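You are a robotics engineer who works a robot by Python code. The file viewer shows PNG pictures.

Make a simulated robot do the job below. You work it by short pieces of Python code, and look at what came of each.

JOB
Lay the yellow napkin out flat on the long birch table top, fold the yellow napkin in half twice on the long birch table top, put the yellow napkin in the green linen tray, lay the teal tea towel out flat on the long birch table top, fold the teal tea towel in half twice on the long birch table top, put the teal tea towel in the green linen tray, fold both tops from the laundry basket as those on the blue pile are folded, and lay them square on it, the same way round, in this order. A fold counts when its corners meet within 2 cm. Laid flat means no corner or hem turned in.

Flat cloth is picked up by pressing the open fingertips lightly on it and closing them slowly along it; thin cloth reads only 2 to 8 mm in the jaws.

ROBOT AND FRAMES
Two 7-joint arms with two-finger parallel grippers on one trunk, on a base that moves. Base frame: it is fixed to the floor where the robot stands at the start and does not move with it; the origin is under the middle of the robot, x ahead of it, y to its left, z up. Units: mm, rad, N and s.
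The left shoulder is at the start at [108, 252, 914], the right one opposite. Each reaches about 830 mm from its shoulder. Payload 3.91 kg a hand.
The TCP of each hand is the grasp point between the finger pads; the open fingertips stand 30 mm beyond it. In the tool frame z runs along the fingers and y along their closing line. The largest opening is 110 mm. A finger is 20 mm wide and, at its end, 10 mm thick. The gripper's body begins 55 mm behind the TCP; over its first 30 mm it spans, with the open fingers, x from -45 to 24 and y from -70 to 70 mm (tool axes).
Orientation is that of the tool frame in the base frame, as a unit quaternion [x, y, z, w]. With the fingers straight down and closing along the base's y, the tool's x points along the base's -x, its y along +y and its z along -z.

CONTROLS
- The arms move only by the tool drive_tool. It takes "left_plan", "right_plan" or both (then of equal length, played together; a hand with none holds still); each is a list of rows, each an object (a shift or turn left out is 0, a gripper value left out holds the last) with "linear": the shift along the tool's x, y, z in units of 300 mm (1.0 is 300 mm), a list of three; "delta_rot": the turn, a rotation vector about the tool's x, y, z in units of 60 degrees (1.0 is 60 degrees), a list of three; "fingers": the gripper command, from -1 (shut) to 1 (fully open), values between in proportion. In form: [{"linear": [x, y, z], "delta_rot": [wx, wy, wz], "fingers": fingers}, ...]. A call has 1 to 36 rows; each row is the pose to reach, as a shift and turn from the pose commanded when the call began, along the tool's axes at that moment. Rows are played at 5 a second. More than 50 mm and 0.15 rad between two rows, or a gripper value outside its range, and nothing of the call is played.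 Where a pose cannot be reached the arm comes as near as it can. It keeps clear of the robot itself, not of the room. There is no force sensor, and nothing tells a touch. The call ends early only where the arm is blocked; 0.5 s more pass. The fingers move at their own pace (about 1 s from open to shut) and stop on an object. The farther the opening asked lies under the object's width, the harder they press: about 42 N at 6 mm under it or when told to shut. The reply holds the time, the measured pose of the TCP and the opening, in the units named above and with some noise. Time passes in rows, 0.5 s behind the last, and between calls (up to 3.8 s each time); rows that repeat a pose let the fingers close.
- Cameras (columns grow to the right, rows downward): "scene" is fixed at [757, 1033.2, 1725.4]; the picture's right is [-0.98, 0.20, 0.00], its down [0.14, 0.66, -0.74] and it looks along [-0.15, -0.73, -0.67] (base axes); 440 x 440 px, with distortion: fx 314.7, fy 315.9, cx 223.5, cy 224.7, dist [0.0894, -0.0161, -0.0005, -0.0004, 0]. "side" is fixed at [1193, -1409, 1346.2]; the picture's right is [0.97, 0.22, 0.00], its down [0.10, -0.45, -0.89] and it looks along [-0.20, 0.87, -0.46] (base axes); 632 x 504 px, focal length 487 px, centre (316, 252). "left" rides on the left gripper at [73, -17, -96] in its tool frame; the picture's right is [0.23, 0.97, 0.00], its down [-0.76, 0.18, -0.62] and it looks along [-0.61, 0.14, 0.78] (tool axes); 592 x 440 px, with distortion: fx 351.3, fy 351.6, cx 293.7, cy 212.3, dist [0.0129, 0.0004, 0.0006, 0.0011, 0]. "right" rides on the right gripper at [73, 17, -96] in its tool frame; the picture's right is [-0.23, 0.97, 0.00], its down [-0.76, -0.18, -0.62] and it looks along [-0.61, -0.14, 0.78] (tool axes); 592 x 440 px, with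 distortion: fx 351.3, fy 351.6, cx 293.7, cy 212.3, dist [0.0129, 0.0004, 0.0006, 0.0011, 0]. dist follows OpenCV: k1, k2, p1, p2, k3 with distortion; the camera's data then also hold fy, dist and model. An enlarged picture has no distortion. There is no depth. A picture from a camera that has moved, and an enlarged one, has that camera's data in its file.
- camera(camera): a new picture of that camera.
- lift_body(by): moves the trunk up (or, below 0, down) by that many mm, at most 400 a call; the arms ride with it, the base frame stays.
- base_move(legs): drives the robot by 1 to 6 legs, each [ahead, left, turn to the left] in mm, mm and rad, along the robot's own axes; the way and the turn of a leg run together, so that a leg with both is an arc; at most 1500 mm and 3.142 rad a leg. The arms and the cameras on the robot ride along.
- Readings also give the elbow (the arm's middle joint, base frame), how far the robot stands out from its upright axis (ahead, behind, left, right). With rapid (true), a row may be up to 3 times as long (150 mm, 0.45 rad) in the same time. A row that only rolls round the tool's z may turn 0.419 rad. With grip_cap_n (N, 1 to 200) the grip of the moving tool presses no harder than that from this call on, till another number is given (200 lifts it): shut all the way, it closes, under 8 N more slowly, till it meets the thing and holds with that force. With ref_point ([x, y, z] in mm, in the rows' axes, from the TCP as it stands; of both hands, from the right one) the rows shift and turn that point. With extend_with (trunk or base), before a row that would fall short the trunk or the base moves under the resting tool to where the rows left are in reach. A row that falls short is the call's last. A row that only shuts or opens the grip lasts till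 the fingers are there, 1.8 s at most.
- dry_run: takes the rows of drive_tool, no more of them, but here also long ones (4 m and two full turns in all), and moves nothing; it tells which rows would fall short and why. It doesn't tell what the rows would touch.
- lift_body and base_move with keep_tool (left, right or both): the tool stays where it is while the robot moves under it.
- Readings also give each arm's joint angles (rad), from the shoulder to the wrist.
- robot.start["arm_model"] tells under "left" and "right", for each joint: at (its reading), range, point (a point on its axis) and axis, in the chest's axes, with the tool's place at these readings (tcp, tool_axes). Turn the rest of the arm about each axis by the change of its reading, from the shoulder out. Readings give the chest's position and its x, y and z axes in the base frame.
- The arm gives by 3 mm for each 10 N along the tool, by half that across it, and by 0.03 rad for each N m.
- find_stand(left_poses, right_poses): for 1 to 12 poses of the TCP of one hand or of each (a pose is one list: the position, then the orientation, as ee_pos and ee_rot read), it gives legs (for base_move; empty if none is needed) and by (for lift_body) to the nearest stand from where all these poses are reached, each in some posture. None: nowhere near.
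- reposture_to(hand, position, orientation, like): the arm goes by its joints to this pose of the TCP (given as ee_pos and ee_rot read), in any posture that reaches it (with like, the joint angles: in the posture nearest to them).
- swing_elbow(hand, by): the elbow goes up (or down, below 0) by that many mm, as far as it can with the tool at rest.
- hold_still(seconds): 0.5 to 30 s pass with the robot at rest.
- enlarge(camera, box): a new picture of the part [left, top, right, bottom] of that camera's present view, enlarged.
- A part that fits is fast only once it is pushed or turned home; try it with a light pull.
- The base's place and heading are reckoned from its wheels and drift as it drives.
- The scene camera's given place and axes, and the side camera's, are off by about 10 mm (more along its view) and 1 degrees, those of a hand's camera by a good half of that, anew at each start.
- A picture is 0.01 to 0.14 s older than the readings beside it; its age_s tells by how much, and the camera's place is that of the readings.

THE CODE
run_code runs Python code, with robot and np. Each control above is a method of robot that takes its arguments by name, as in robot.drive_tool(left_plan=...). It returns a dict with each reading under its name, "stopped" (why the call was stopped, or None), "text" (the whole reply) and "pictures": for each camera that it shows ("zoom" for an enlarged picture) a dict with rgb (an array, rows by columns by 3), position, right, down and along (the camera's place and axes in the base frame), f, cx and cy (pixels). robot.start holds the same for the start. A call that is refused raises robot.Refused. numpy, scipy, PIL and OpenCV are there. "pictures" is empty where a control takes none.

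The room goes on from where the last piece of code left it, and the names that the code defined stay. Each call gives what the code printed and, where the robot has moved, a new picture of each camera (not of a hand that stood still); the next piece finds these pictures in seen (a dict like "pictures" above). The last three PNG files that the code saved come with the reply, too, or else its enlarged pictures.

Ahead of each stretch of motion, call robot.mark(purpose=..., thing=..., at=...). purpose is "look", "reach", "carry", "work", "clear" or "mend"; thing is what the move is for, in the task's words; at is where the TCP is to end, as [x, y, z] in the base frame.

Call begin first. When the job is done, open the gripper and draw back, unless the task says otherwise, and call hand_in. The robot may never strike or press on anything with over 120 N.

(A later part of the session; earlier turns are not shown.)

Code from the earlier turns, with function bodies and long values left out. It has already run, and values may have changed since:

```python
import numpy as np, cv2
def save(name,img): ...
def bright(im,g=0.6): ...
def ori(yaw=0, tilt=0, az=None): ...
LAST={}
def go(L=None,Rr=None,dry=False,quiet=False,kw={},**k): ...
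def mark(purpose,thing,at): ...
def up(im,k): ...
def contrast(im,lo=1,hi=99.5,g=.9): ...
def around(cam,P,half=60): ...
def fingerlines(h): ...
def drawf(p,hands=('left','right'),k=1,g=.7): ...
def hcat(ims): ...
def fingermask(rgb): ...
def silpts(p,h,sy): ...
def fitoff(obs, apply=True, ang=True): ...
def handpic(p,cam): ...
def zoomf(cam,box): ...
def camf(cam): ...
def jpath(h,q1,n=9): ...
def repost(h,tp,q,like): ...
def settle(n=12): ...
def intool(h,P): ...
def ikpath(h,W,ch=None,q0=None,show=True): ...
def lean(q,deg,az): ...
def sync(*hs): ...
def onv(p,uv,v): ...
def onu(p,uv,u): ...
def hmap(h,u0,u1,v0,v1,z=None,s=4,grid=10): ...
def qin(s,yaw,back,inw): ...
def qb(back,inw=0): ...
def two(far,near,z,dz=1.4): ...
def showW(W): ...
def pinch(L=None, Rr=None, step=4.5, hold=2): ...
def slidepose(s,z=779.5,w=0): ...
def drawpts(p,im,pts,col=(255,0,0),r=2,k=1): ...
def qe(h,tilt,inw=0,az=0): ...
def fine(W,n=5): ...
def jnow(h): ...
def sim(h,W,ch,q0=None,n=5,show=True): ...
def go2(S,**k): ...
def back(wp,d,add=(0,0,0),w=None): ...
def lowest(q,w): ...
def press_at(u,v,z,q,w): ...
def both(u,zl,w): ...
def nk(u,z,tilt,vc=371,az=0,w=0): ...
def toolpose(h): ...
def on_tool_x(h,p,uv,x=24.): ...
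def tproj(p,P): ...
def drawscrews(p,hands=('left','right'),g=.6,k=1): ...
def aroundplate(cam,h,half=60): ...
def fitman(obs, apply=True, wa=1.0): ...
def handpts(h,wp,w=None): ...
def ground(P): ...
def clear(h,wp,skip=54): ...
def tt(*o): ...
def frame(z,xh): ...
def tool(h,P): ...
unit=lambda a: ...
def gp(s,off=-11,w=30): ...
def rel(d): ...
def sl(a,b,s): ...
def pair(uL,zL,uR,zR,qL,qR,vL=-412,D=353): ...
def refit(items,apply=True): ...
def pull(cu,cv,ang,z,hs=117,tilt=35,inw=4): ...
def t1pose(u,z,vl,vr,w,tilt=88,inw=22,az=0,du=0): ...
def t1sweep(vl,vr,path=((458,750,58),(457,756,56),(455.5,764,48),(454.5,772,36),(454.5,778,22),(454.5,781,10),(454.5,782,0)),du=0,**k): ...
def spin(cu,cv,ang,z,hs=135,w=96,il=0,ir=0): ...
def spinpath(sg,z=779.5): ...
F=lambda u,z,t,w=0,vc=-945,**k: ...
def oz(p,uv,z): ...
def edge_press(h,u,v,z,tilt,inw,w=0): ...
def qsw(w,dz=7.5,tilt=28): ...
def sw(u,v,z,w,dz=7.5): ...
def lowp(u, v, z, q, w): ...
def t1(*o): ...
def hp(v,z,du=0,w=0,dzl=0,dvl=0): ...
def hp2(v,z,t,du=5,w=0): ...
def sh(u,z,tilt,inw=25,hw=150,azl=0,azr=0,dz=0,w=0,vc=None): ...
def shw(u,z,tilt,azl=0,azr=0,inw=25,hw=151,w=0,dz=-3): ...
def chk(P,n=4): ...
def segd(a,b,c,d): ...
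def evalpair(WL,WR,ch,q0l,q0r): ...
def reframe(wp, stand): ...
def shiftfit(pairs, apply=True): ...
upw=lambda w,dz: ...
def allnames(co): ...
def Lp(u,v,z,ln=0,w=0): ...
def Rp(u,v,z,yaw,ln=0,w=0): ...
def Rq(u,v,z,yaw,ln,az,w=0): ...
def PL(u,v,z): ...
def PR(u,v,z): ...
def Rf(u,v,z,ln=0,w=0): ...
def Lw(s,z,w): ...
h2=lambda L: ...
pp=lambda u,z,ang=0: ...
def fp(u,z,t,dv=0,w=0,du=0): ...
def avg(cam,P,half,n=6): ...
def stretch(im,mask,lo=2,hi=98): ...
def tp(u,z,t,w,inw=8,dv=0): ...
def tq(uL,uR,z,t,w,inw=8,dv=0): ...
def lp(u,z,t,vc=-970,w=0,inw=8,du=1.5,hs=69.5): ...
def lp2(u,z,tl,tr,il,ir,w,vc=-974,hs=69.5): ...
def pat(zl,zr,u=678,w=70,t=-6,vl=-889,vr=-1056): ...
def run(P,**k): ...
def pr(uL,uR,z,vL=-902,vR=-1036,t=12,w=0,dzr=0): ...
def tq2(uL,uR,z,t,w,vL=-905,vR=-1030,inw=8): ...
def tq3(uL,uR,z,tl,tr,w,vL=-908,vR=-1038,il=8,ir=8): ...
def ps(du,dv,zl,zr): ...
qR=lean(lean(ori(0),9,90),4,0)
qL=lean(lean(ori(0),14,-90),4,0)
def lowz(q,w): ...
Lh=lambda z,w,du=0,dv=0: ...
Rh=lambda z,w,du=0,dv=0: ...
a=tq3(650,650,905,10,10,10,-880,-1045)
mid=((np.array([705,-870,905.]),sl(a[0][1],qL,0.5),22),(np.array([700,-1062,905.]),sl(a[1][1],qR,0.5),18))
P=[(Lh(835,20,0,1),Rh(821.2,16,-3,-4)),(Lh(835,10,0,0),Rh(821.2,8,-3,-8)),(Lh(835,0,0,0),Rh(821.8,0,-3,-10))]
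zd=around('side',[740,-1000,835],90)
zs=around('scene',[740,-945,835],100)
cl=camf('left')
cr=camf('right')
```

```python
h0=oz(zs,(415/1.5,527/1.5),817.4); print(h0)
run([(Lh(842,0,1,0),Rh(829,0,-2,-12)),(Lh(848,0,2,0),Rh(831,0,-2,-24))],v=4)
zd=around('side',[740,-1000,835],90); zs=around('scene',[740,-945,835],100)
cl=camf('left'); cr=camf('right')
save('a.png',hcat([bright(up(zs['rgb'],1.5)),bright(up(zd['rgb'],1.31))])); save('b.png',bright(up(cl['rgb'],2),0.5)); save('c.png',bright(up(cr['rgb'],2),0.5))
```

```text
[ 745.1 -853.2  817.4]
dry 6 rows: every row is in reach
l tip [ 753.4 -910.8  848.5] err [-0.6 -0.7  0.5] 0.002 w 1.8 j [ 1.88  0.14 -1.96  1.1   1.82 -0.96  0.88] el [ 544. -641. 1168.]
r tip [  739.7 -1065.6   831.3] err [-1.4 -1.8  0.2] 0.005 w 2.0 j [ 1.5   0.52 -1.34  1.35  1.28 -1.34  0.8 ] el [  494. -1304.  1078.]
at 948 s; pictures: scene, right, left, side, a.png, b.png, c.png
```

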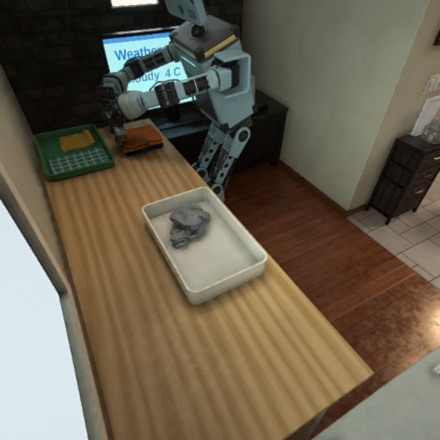

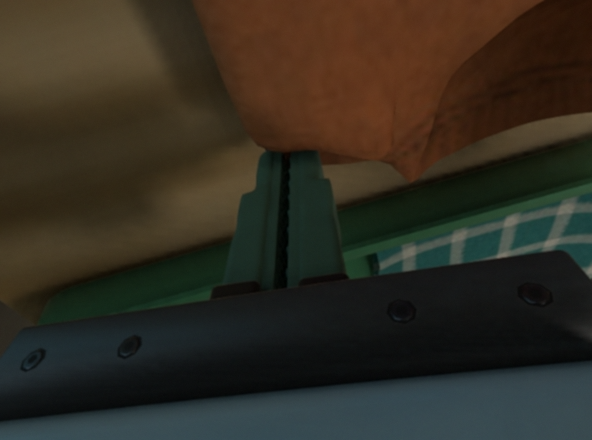

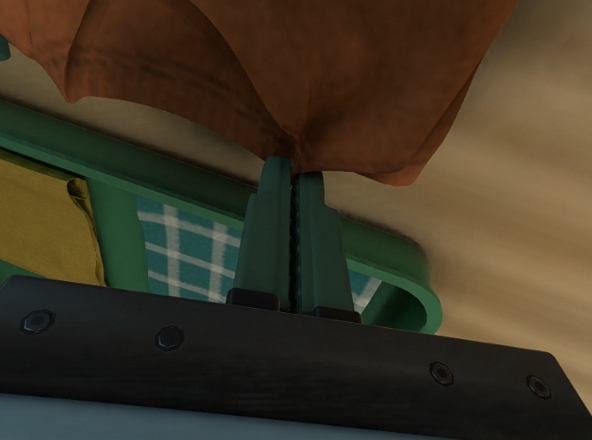

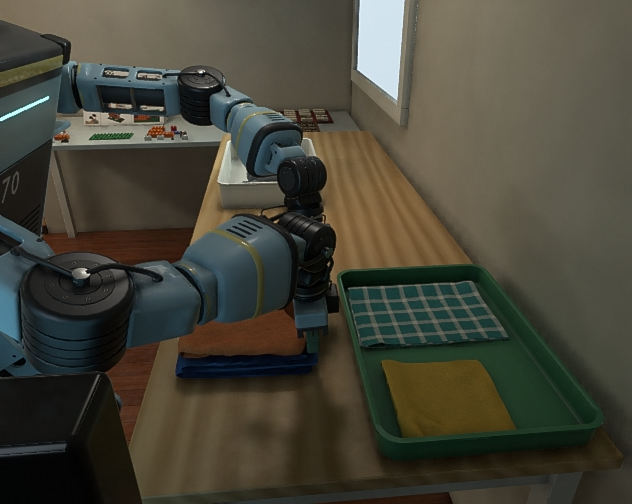

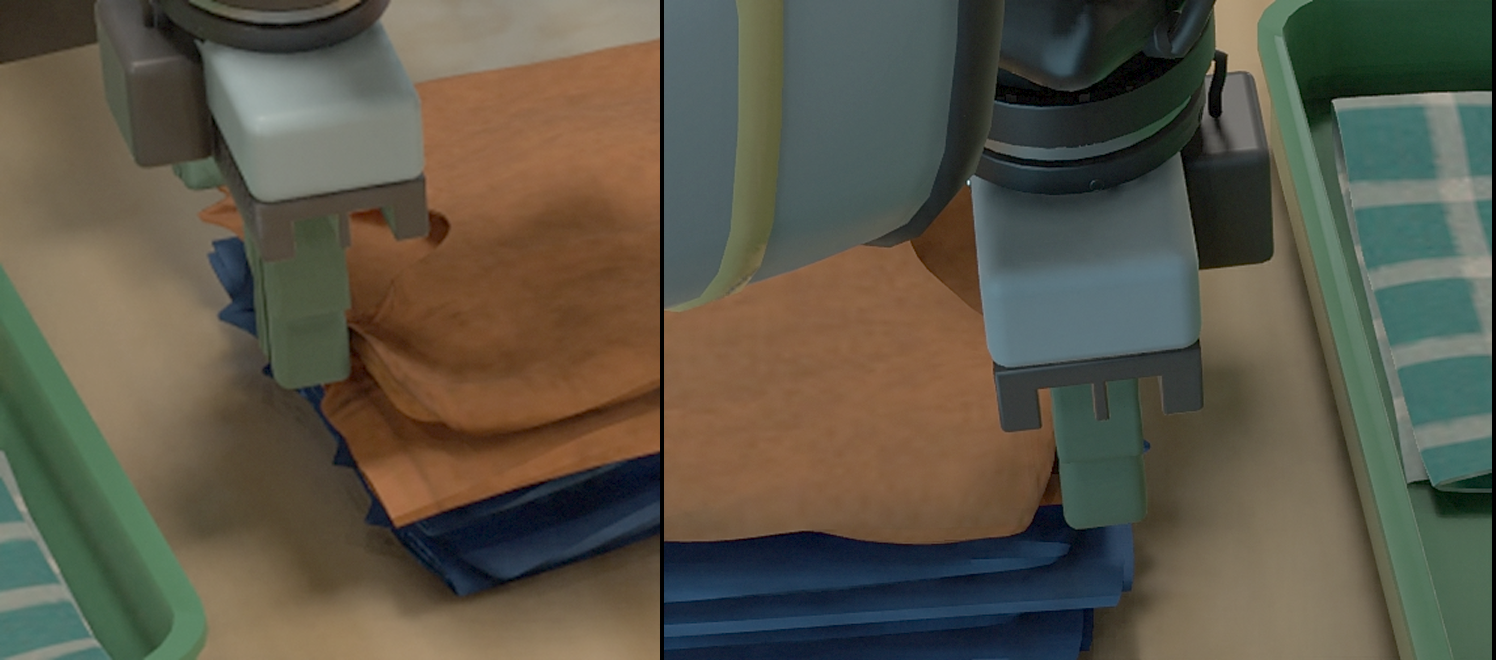

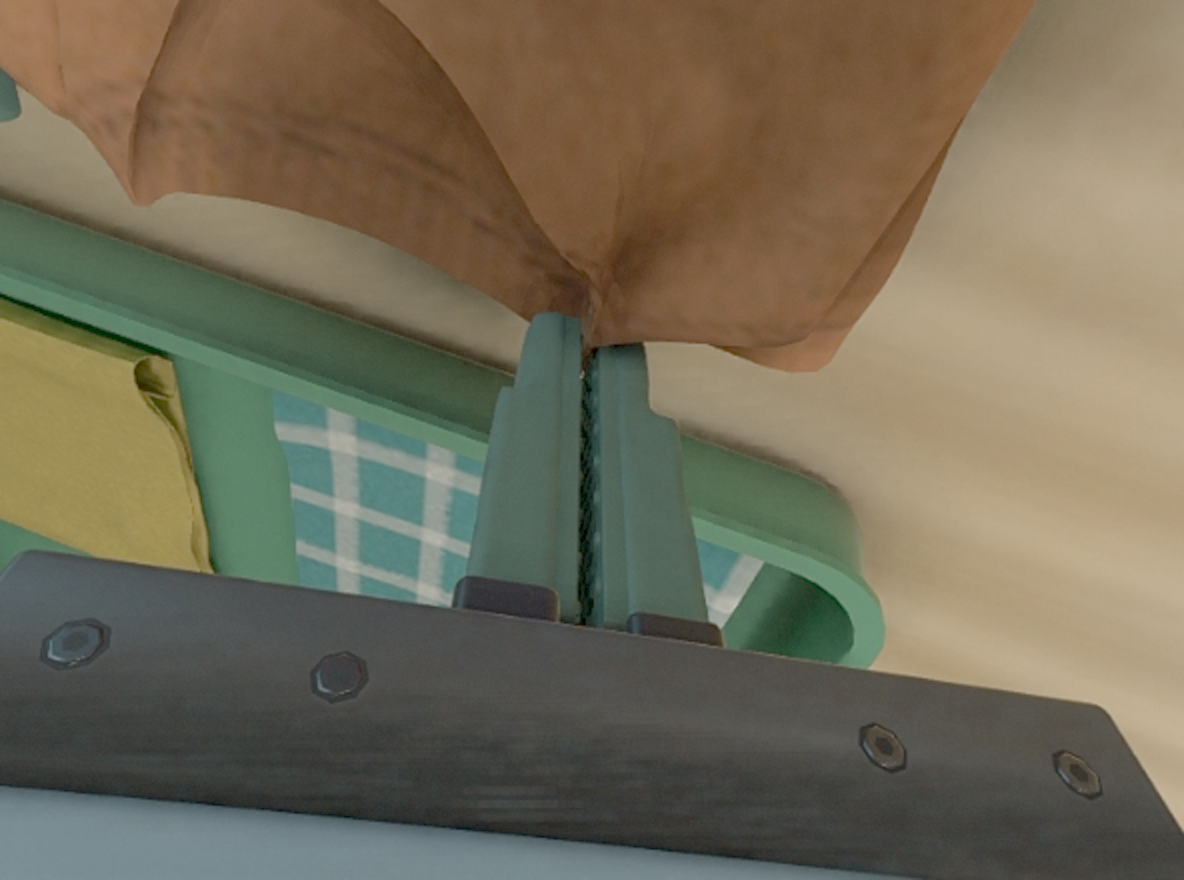

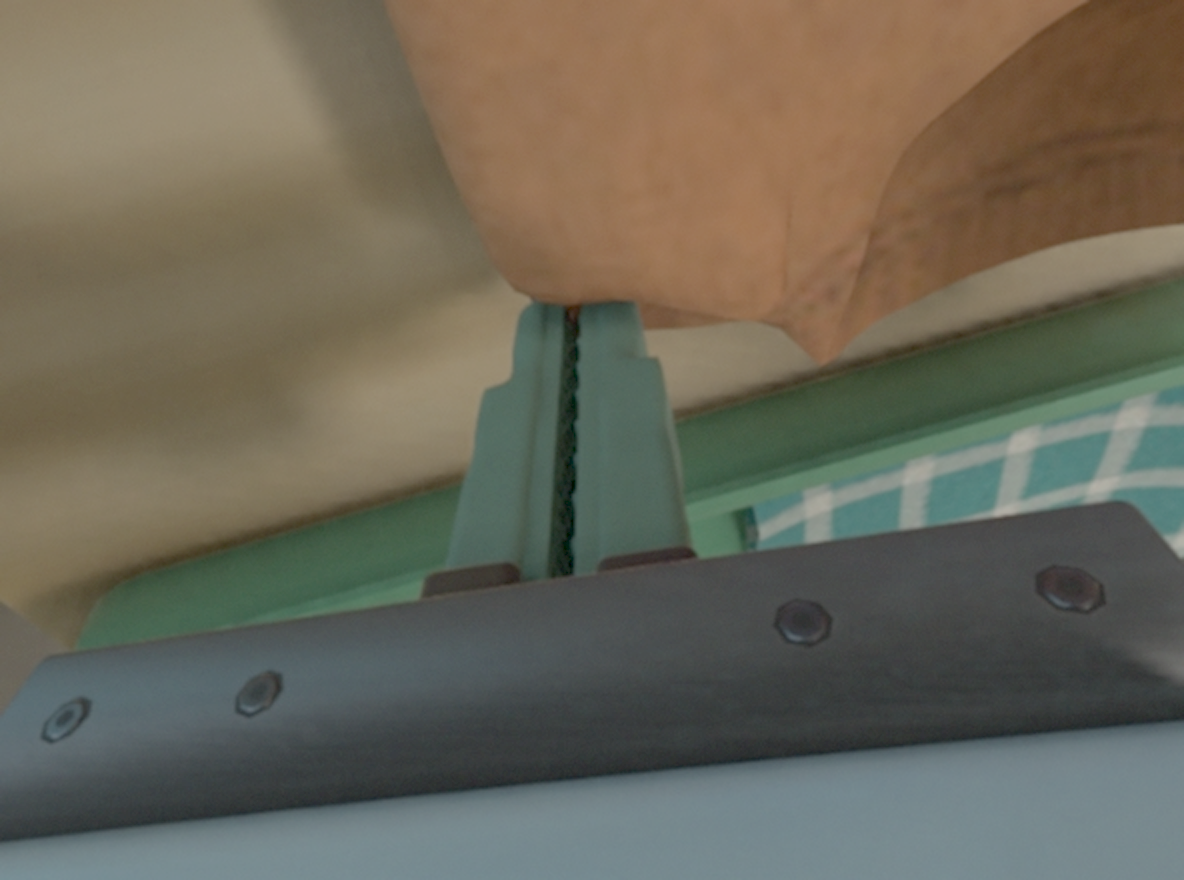

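```python
run([(Lh(847,0,9,-1),Rh(830,0,-4,-31)),(Lh(838,0,11,-1),Rh(825.5,0,-4,-31))],v=4)
mark('clear','orange top',[765,-990,880])
run([(Lh(839,14,12,-1),Rh(826.5,12,-3,-32)),(Lh(846,16,24,-1),Rh(836,14,10,-35)),(Lh(885,16,28,2),Rh(880,14,16,-36))],v=12,vw=12)
zd=around('side',[700,-985,835],130); zs=around('scene',[720,-955,835],120)
cl=camf('left'); cr=camf('right')
save('a.png',bright(up(zs['rgb'],2))); save('b.png',bright(up(zd['rgb'],2))); save('c.png',np.vstack([bright(up(cl['rgb'],2),0.5)[:440],bright(up(cr['rgb'],2),0.5)[:440]]))
```

```text
dry 6 rows: every row is in reach
l tip [ 762.  -911.7  837.6] err [-1.  -0.6 -0.4] 0.002 w 1.8 j [ 1.84  0.11 -1.95  1.02  1.83 -0.96  0.83] el [ 544. -647. 1159.]
r tip [  739.2 -1072.8   826.1] err [ 0.2 -1.9  0.5] 0.005 w 2.0 j [ 1.49  0.53 -1.34  1.36  1.27 -1.33  0.79] el [  490. -1308.  1076.]
dry 8 rows: every row is in reach
l tip [ 781.3 -908.2  884.6] err [ 1.5 -0.2 -0.4] 0.007 w 15.1 j [ 1.91  0.1  -1.93  0.96  1.9  -1.05  0.78] el [ 549. -654. 1180.]
r tip [  759.5 -1077.3   879.5] err [ 0.5 -1.2 -0.5] 0.004 w 13.5 j [ 1.59  0.52 -1.32  1.32  1.34 -1.42  0.75] el [  502. -1303.  1103.]
at 952 s; pictures: scene, right, left, side, a.png, b.png, c.png
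```

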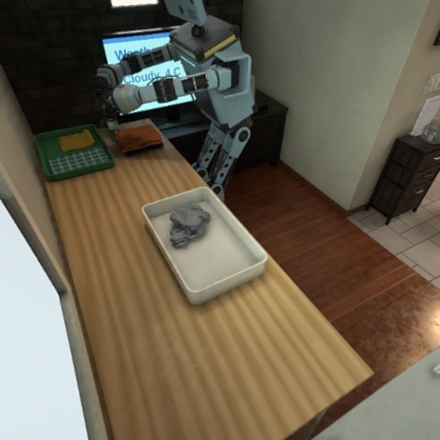

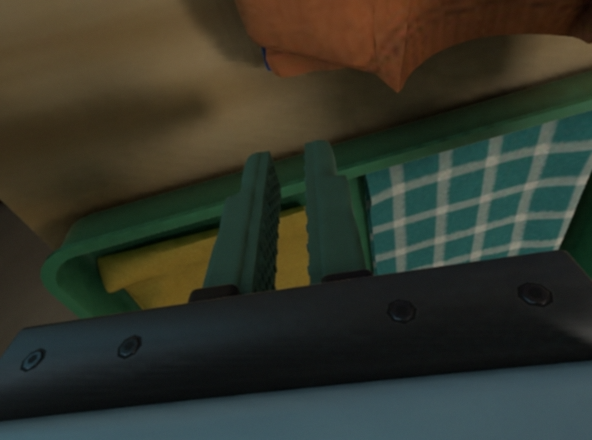

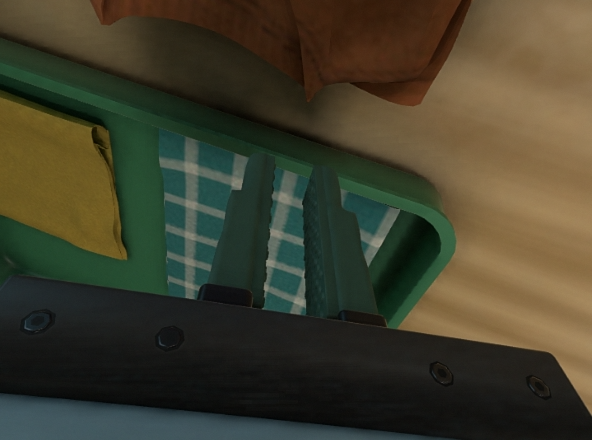

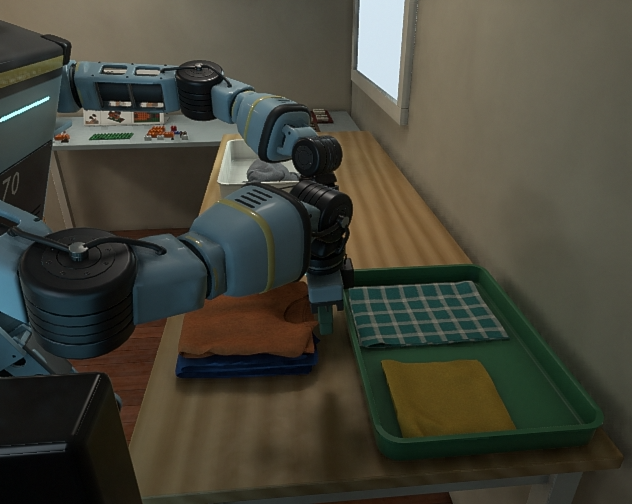

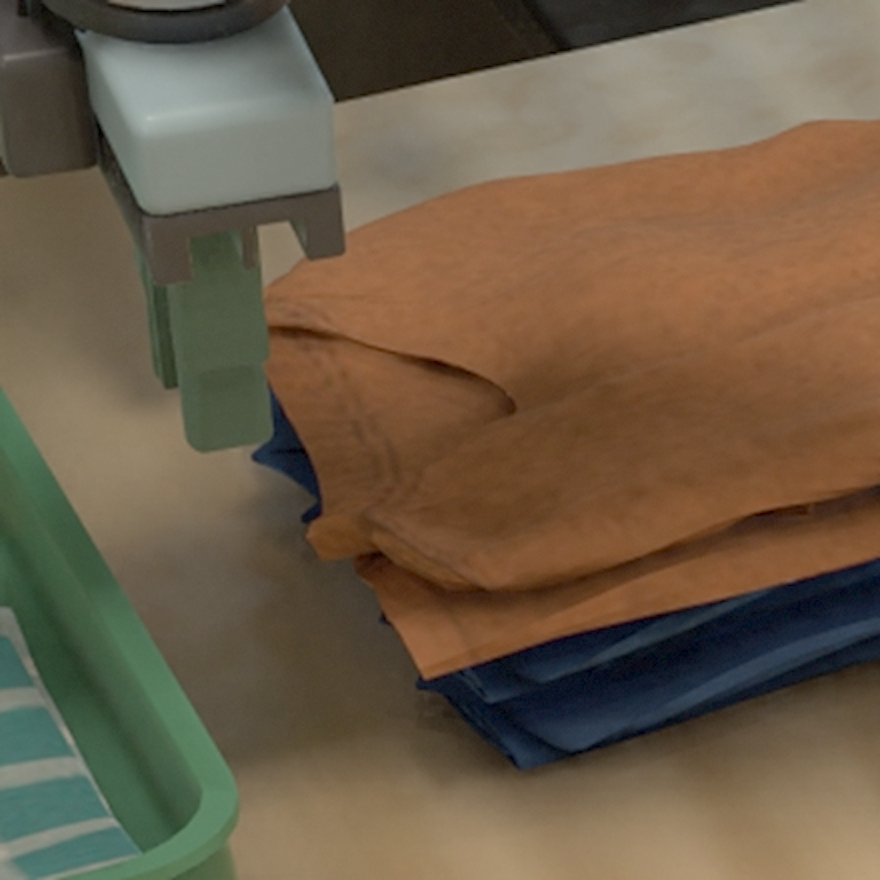

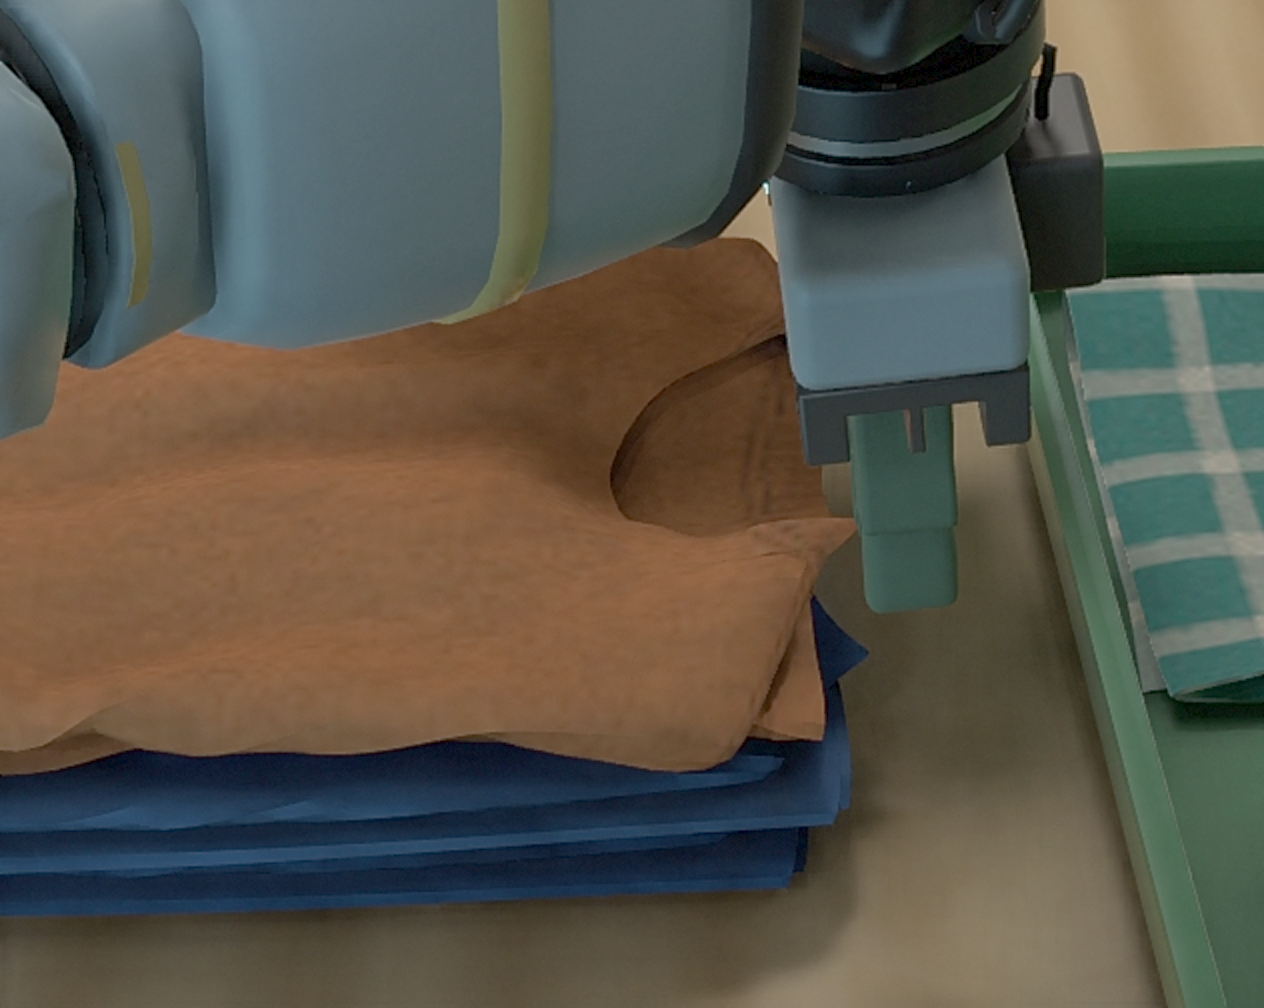

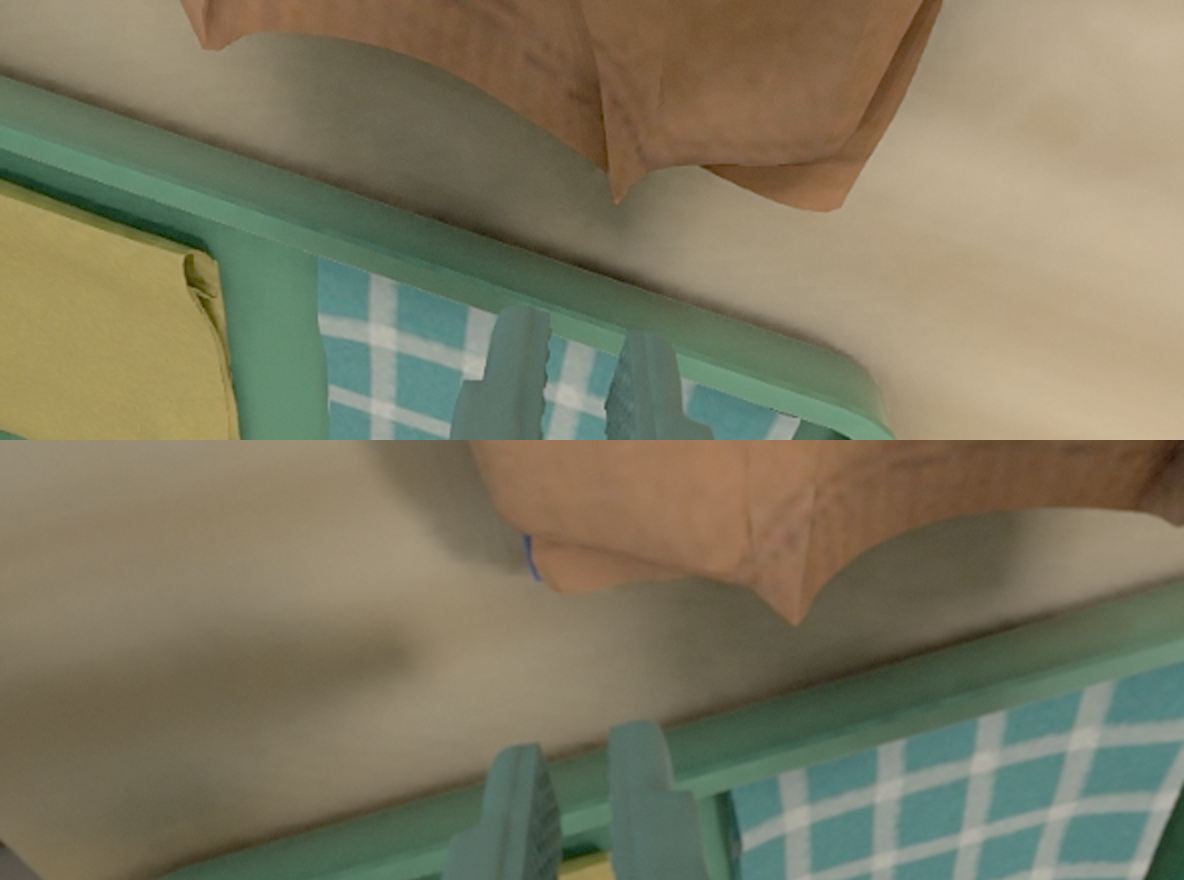

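```python
print('hemR',tt((zd,823,738),(cr,546,146)),'shR',tt((zd,728,762),(cr,499,76)))
print('hemL',tt((zs,425,680),(cl,843,207)),'shL',tt((zs,487,583),(cl,838,150)))
print('collarL',tt((zs,308,530),(cl,617,203)),'collarR',tt((cl,207,48),(cr,797,185)))
```

```text
hemR (array([  739.8, -1072.4,   825.7]), array([1.8, 1.8])) shR (array([  718.9, -1079.3,   827.1]), array([0.5, 0.5]))
hemL (array([ 755.2, -858.8,  821.4]), array([0.3, 0.3])) shL (array([ 735.2, -867.9,  839.7]), array([2.9, 2.9]))
collarL (array([ 765.1, -912.6,  840.5]), array([0.8, 0.8])) collarR (array([  757.2, -1016.6,   844.8]), array([0.2, 0.2]))
at 952 s; pictures: none, as the robot has not moved
```

```python
qR2=lean(lean(ori(0),20,90),4,0); qL2=lean(lean(ori(0),20,-90),4,0)
def ct(z,w,du=0,dv=0,dzr=4,sp=0): return ((np.array([764.5+du,-911.5+dv+sp,z]),qL2,w),(np.array([757+du,-1015.5+dv-sp,z+dzr]),qR2,w))
mark('mend','orange top',[769,-955,838])
P=[ct(872,26,6,0,0,14),ct(856,26,3,0,3,1),ct(834.5,26)]
print(chk(P))
run(P,v=14)
cl=camf('left'); cr=camf('right')
save('c.png',np.vstack([bright(up(cl['rgb'],2),0.5)[:600],bright(up(cr['rgb'],2),0.5)[:600]]))
```

```text
[('left', 14.0, (35.3, array([ 754., -876.,  847.]))), ('right', 18.0, (39.3, array([  746., -1051.,   851.])))]
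dry 8 rows: every row is in reach
l tip [ 763.4 -911.2  834.9] err [-1.   0.3  0.4] 0.006 w 26.0 j [ 1.8   0.16 -1.9   1.03  1.87 -0.91  0.76] el [ 545. -634. 1146.]
r tip [  755.3 -1015.9   837.9] err [-1.8 -0.4 -0.6] 0.005 w 26.4 j [ 1.47  0.44 -1.25  1.25  1.37 -1.25  0.7 ] el [  496. -1280.  1064.]
at 954 s; pictures: scene, right, left, side, c.png
```

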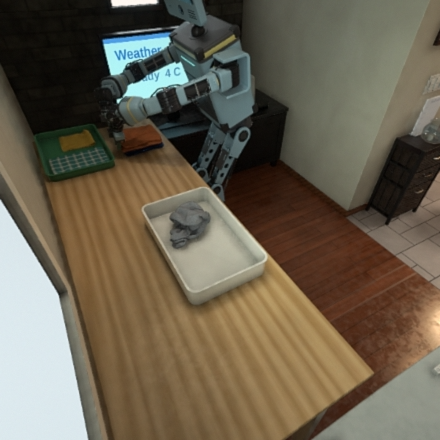

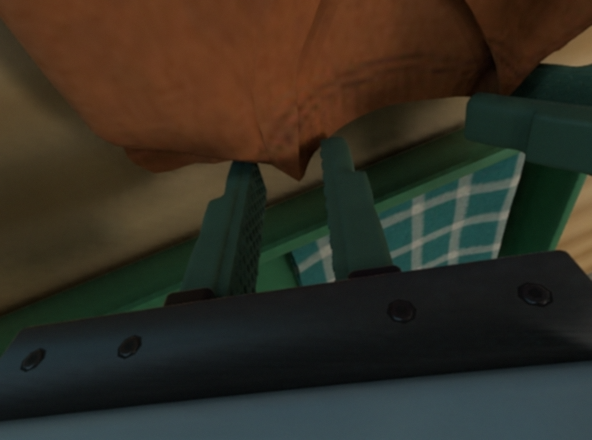

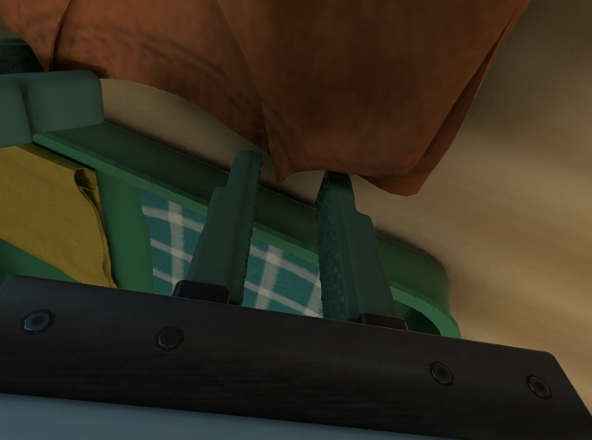

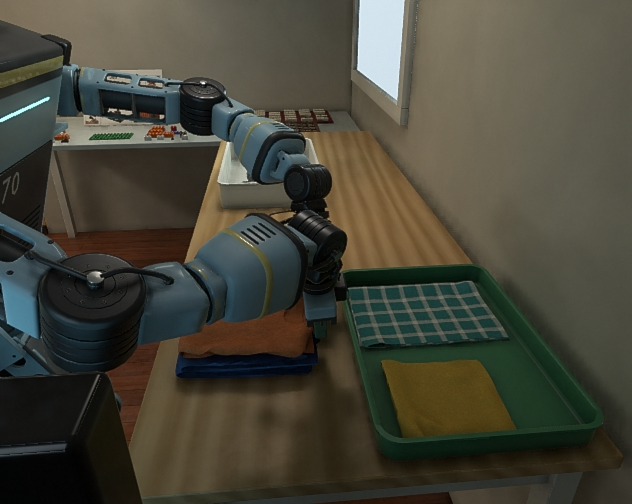

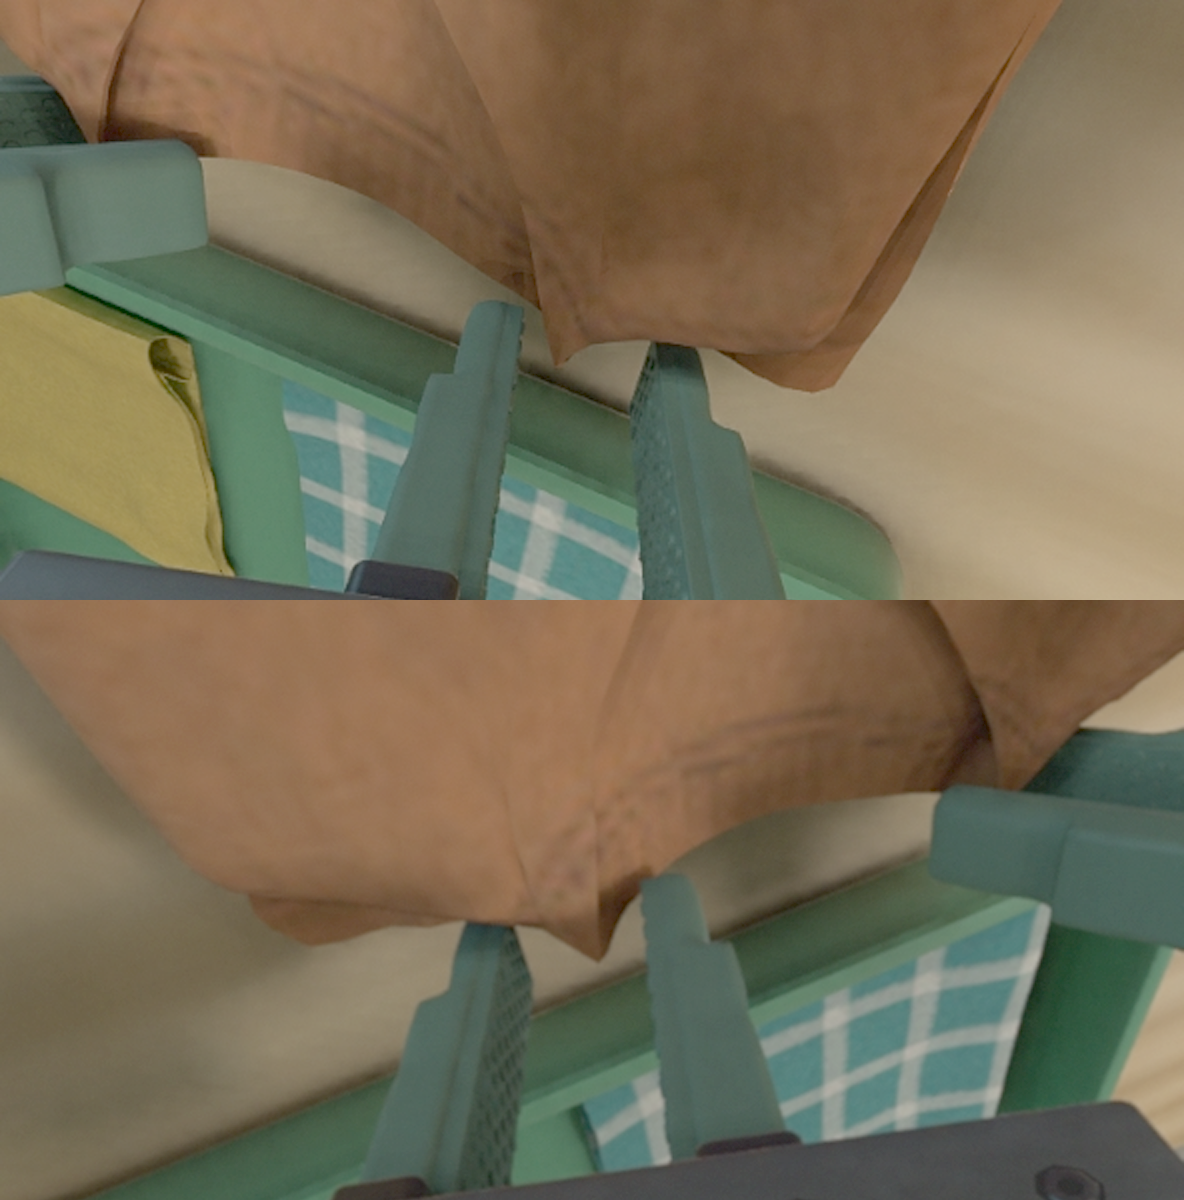

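```python
P=[ct(833.5,12,-1),ct(833.5,0,-1)]
go(L=[p[0] for p in P],Rr=[p[1] for p in P],v=4,vw=12)
w=[LAST['r']['left_grip_width'],LAST['r']['right_grip_width']]
if min(w)<0.8: raise RuntimeError('empty %s'%w)
def ct2(z,w,duL,duR,dv): 
    a=ct(z,w,0,dv,dzr=3); return ((a[0][0]+[duL,0,0],a[0][1],w),(a[1][0]+[duR,0,0],a[1][1],w))
run([ct2(850,0,2,4,4),ct2(846,0,6,10,8),ct2(836,0,8,12,8)],v=6)
mark('clear','orange top',[785,-955,885])
run([ct2(837,14,9,13,8),ct2(845,16,22,26,8),ct2(885,16,22,26,8)],v=14,vw=14)
zd=around('side',[700,-985,835],130); zs=around('scene',[720,-955,835],120)
cl=camf('left'); cr=camf('right')
save('a.png',bright(up(zs['rgb'],2))); save('b.png',bright(up(zd['rgb'],2))); save('c.png',np.vstack([bright(up(cl['rgb'],2),0.5)[:440],bright(up(cr['rgb'],2),0.5)[:440]]))
```

```text
l tip [ 764.3 -911.1  834.4] err [0.9 0.4 0.9] 0.006 w 1.5 j [ 1.8   0.16 -1.9   1.03  1.86 -0.91  0.76] el [ 543. -635. 1144.]
r tip [  756.  -1017.9   836.9] err [-0.1 -2.4 -0.6] 0.005 w 1.5 j [ 1.46  0.44 -1.25  1.25  1.37 -1.25  0.7 ] el [  496. -1281.  1064.]
dry 7 rows: every row is in reach
l tip [ 772.  -903.8  836.1] err [-0.4 -0.3  0.1] 0.006 w 1.5 j [ 1.8   0.17 -1.88  1.    1.87 -0.93  0.72] el [ 540. -632. 1144.]
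r tip [  768.9 -1009.5   839.4] err [-0.1 -2.1  0.4] 0.005 w 1.5 j [ 1.48  0.39 -1.25  1.17  1.37 -1.26  0.66] el [  505. -1266.  1067.]
dry 6 rows: every row is in reach
l tip [ 785.7 -903.2  883.8] err [-0.7  0.3 -1.2] 0.006 w 15.3 j [ 1.87  0.16 -1.85  0.98  1.92 -1.01  0.71] el [ 546. -633. 1168.]
r tip [  782.4 -1009.    886.8] err [-0.7 -1.5 -1.2] 0.005 w 15.3 j [ 1.57  0.39 -1.24  1.15  1.42 -1.32  0.67] el [  517. -1264.  1092.]
at 968 s; pictures: scene, right, left, side, a.png, b.png, c.png
```

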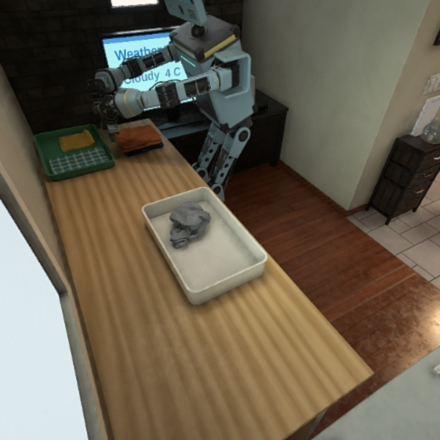

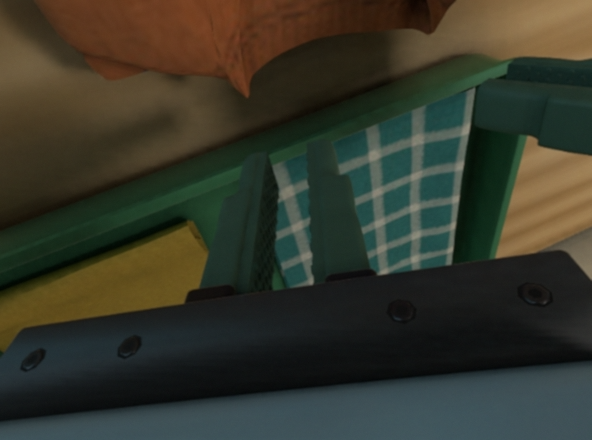

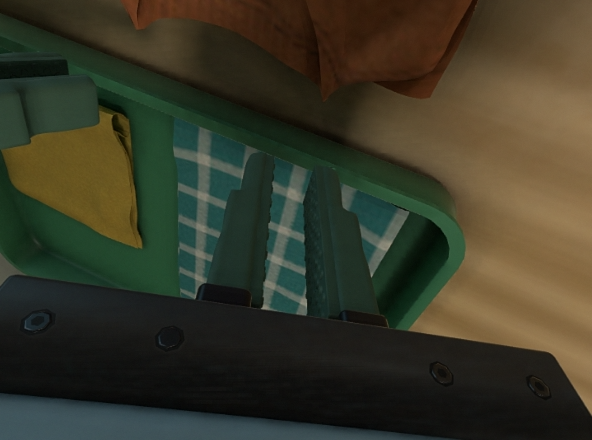

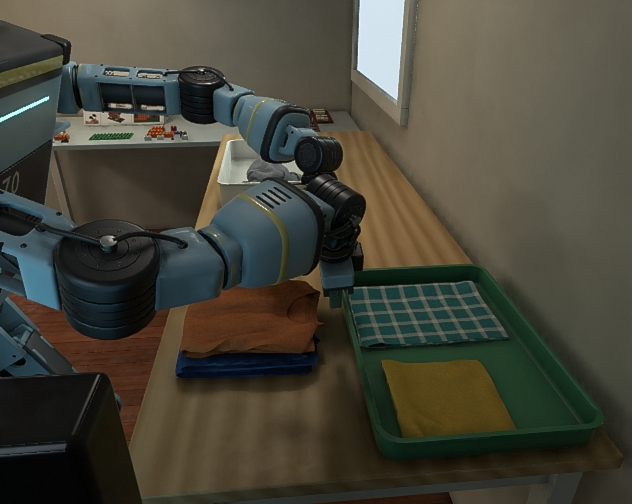

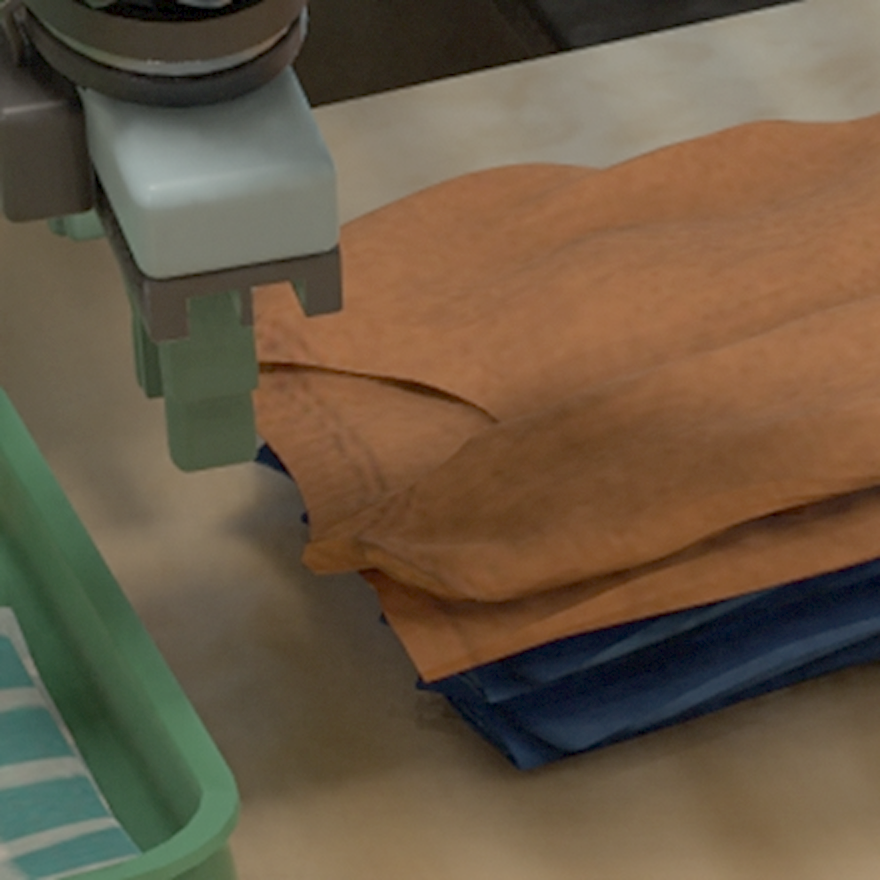

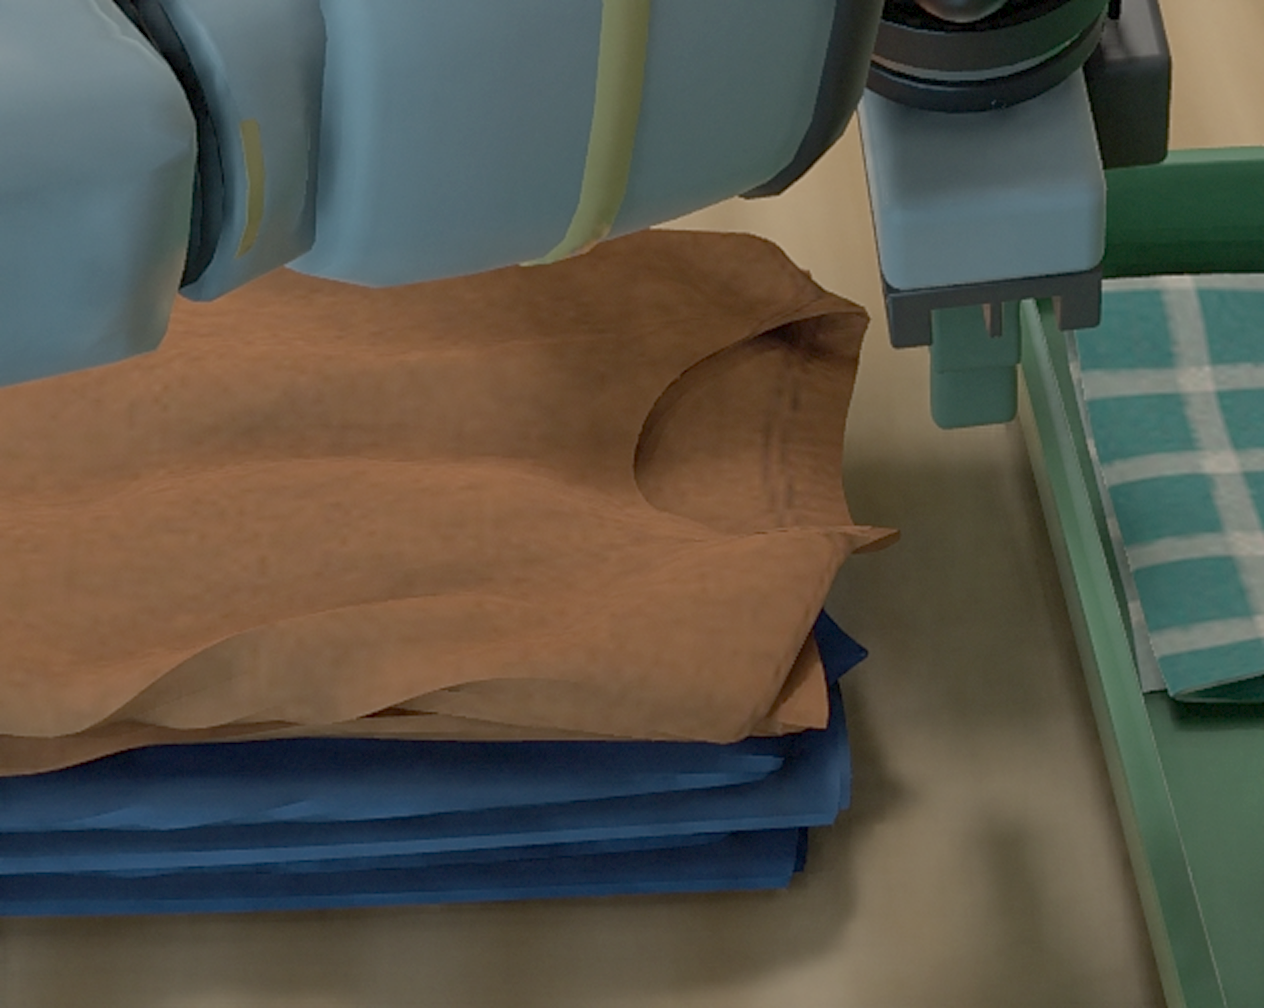

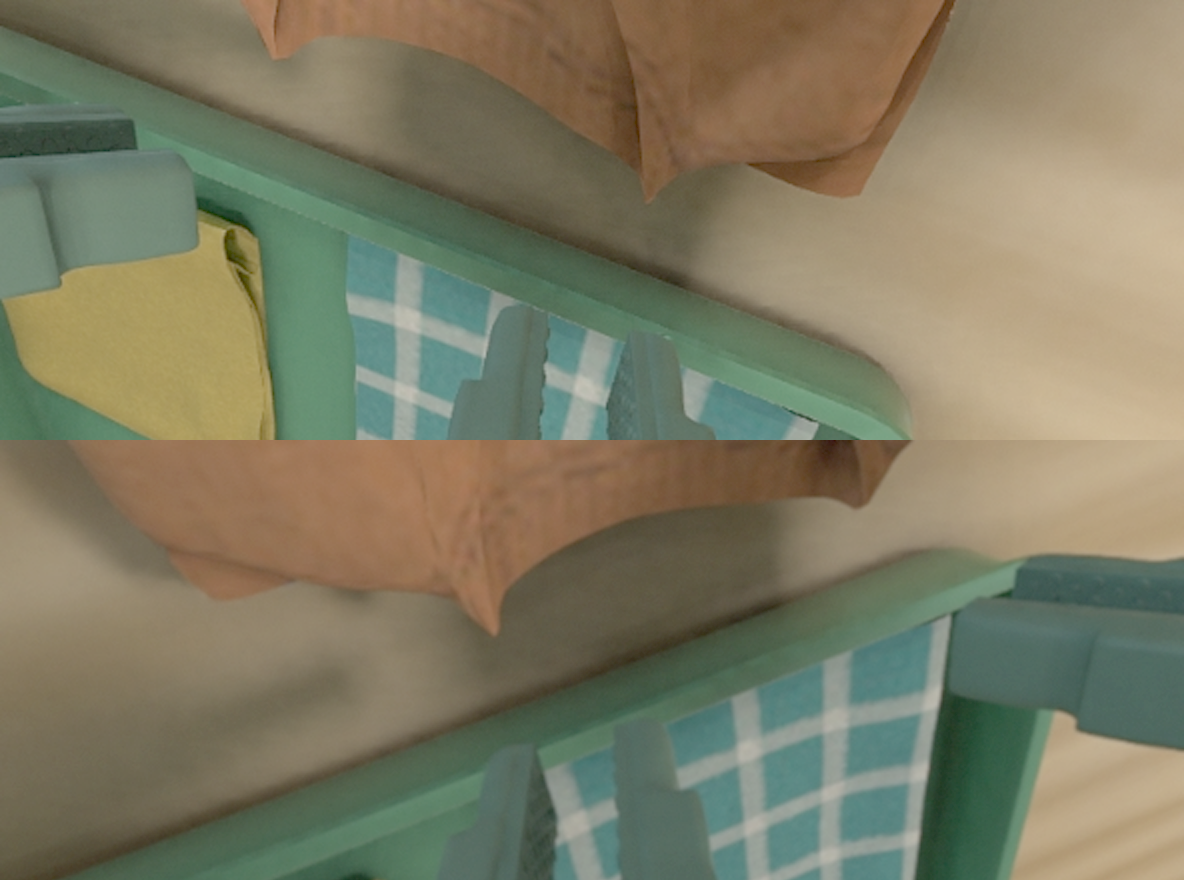

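```python
print('hemR',tt((zd,828,728),(cr,208,155)),'shR',tt((zd,745,738),(cr,165,105)))
print('hemL',tt((zs,425,681),(cl,861,195)),'shL',tt((zs,478,598),(cl,866,138)))
print('collarL',tt((zd,868,317),(cl,648,203)),'collarR',tt((zd,900,535),(cr,496,195)))
gs=avg('scene',[690,-160,820],150,3); gd=avg('side',[690,-160,840],150,3)
gs['rgb']=gs['rgb'].astype(np.uint8); gd['rgb']=gd['rgb'].astype(np.uint8)
save('a.png',contrast(up(gs['rgb'],2.5))); save('b.png',contrast(up(gd['rgb'],2)))
```

```text
hemR (array([  741.7, -1068.1,   825.5]), array([1.4, 1.4])) shR (array([  725.6, -1070.5,   827. ]), array([2.6, 2.6]))
hemL (array([ 755.9, -857.6,  821.9]), array([0.6, 0.6])) shL (array([ 738.2, -863.1,  838.5]), array([1.9, 1.9]))
collarL (array([ 769.6, -904.9,  837.5]), array([0.4, 0.4])) collarR (array([  766.2, -1010.4,   838.7]), array([0.5, 0.5]))
at 968 s; pictures: a.png, b.png
```

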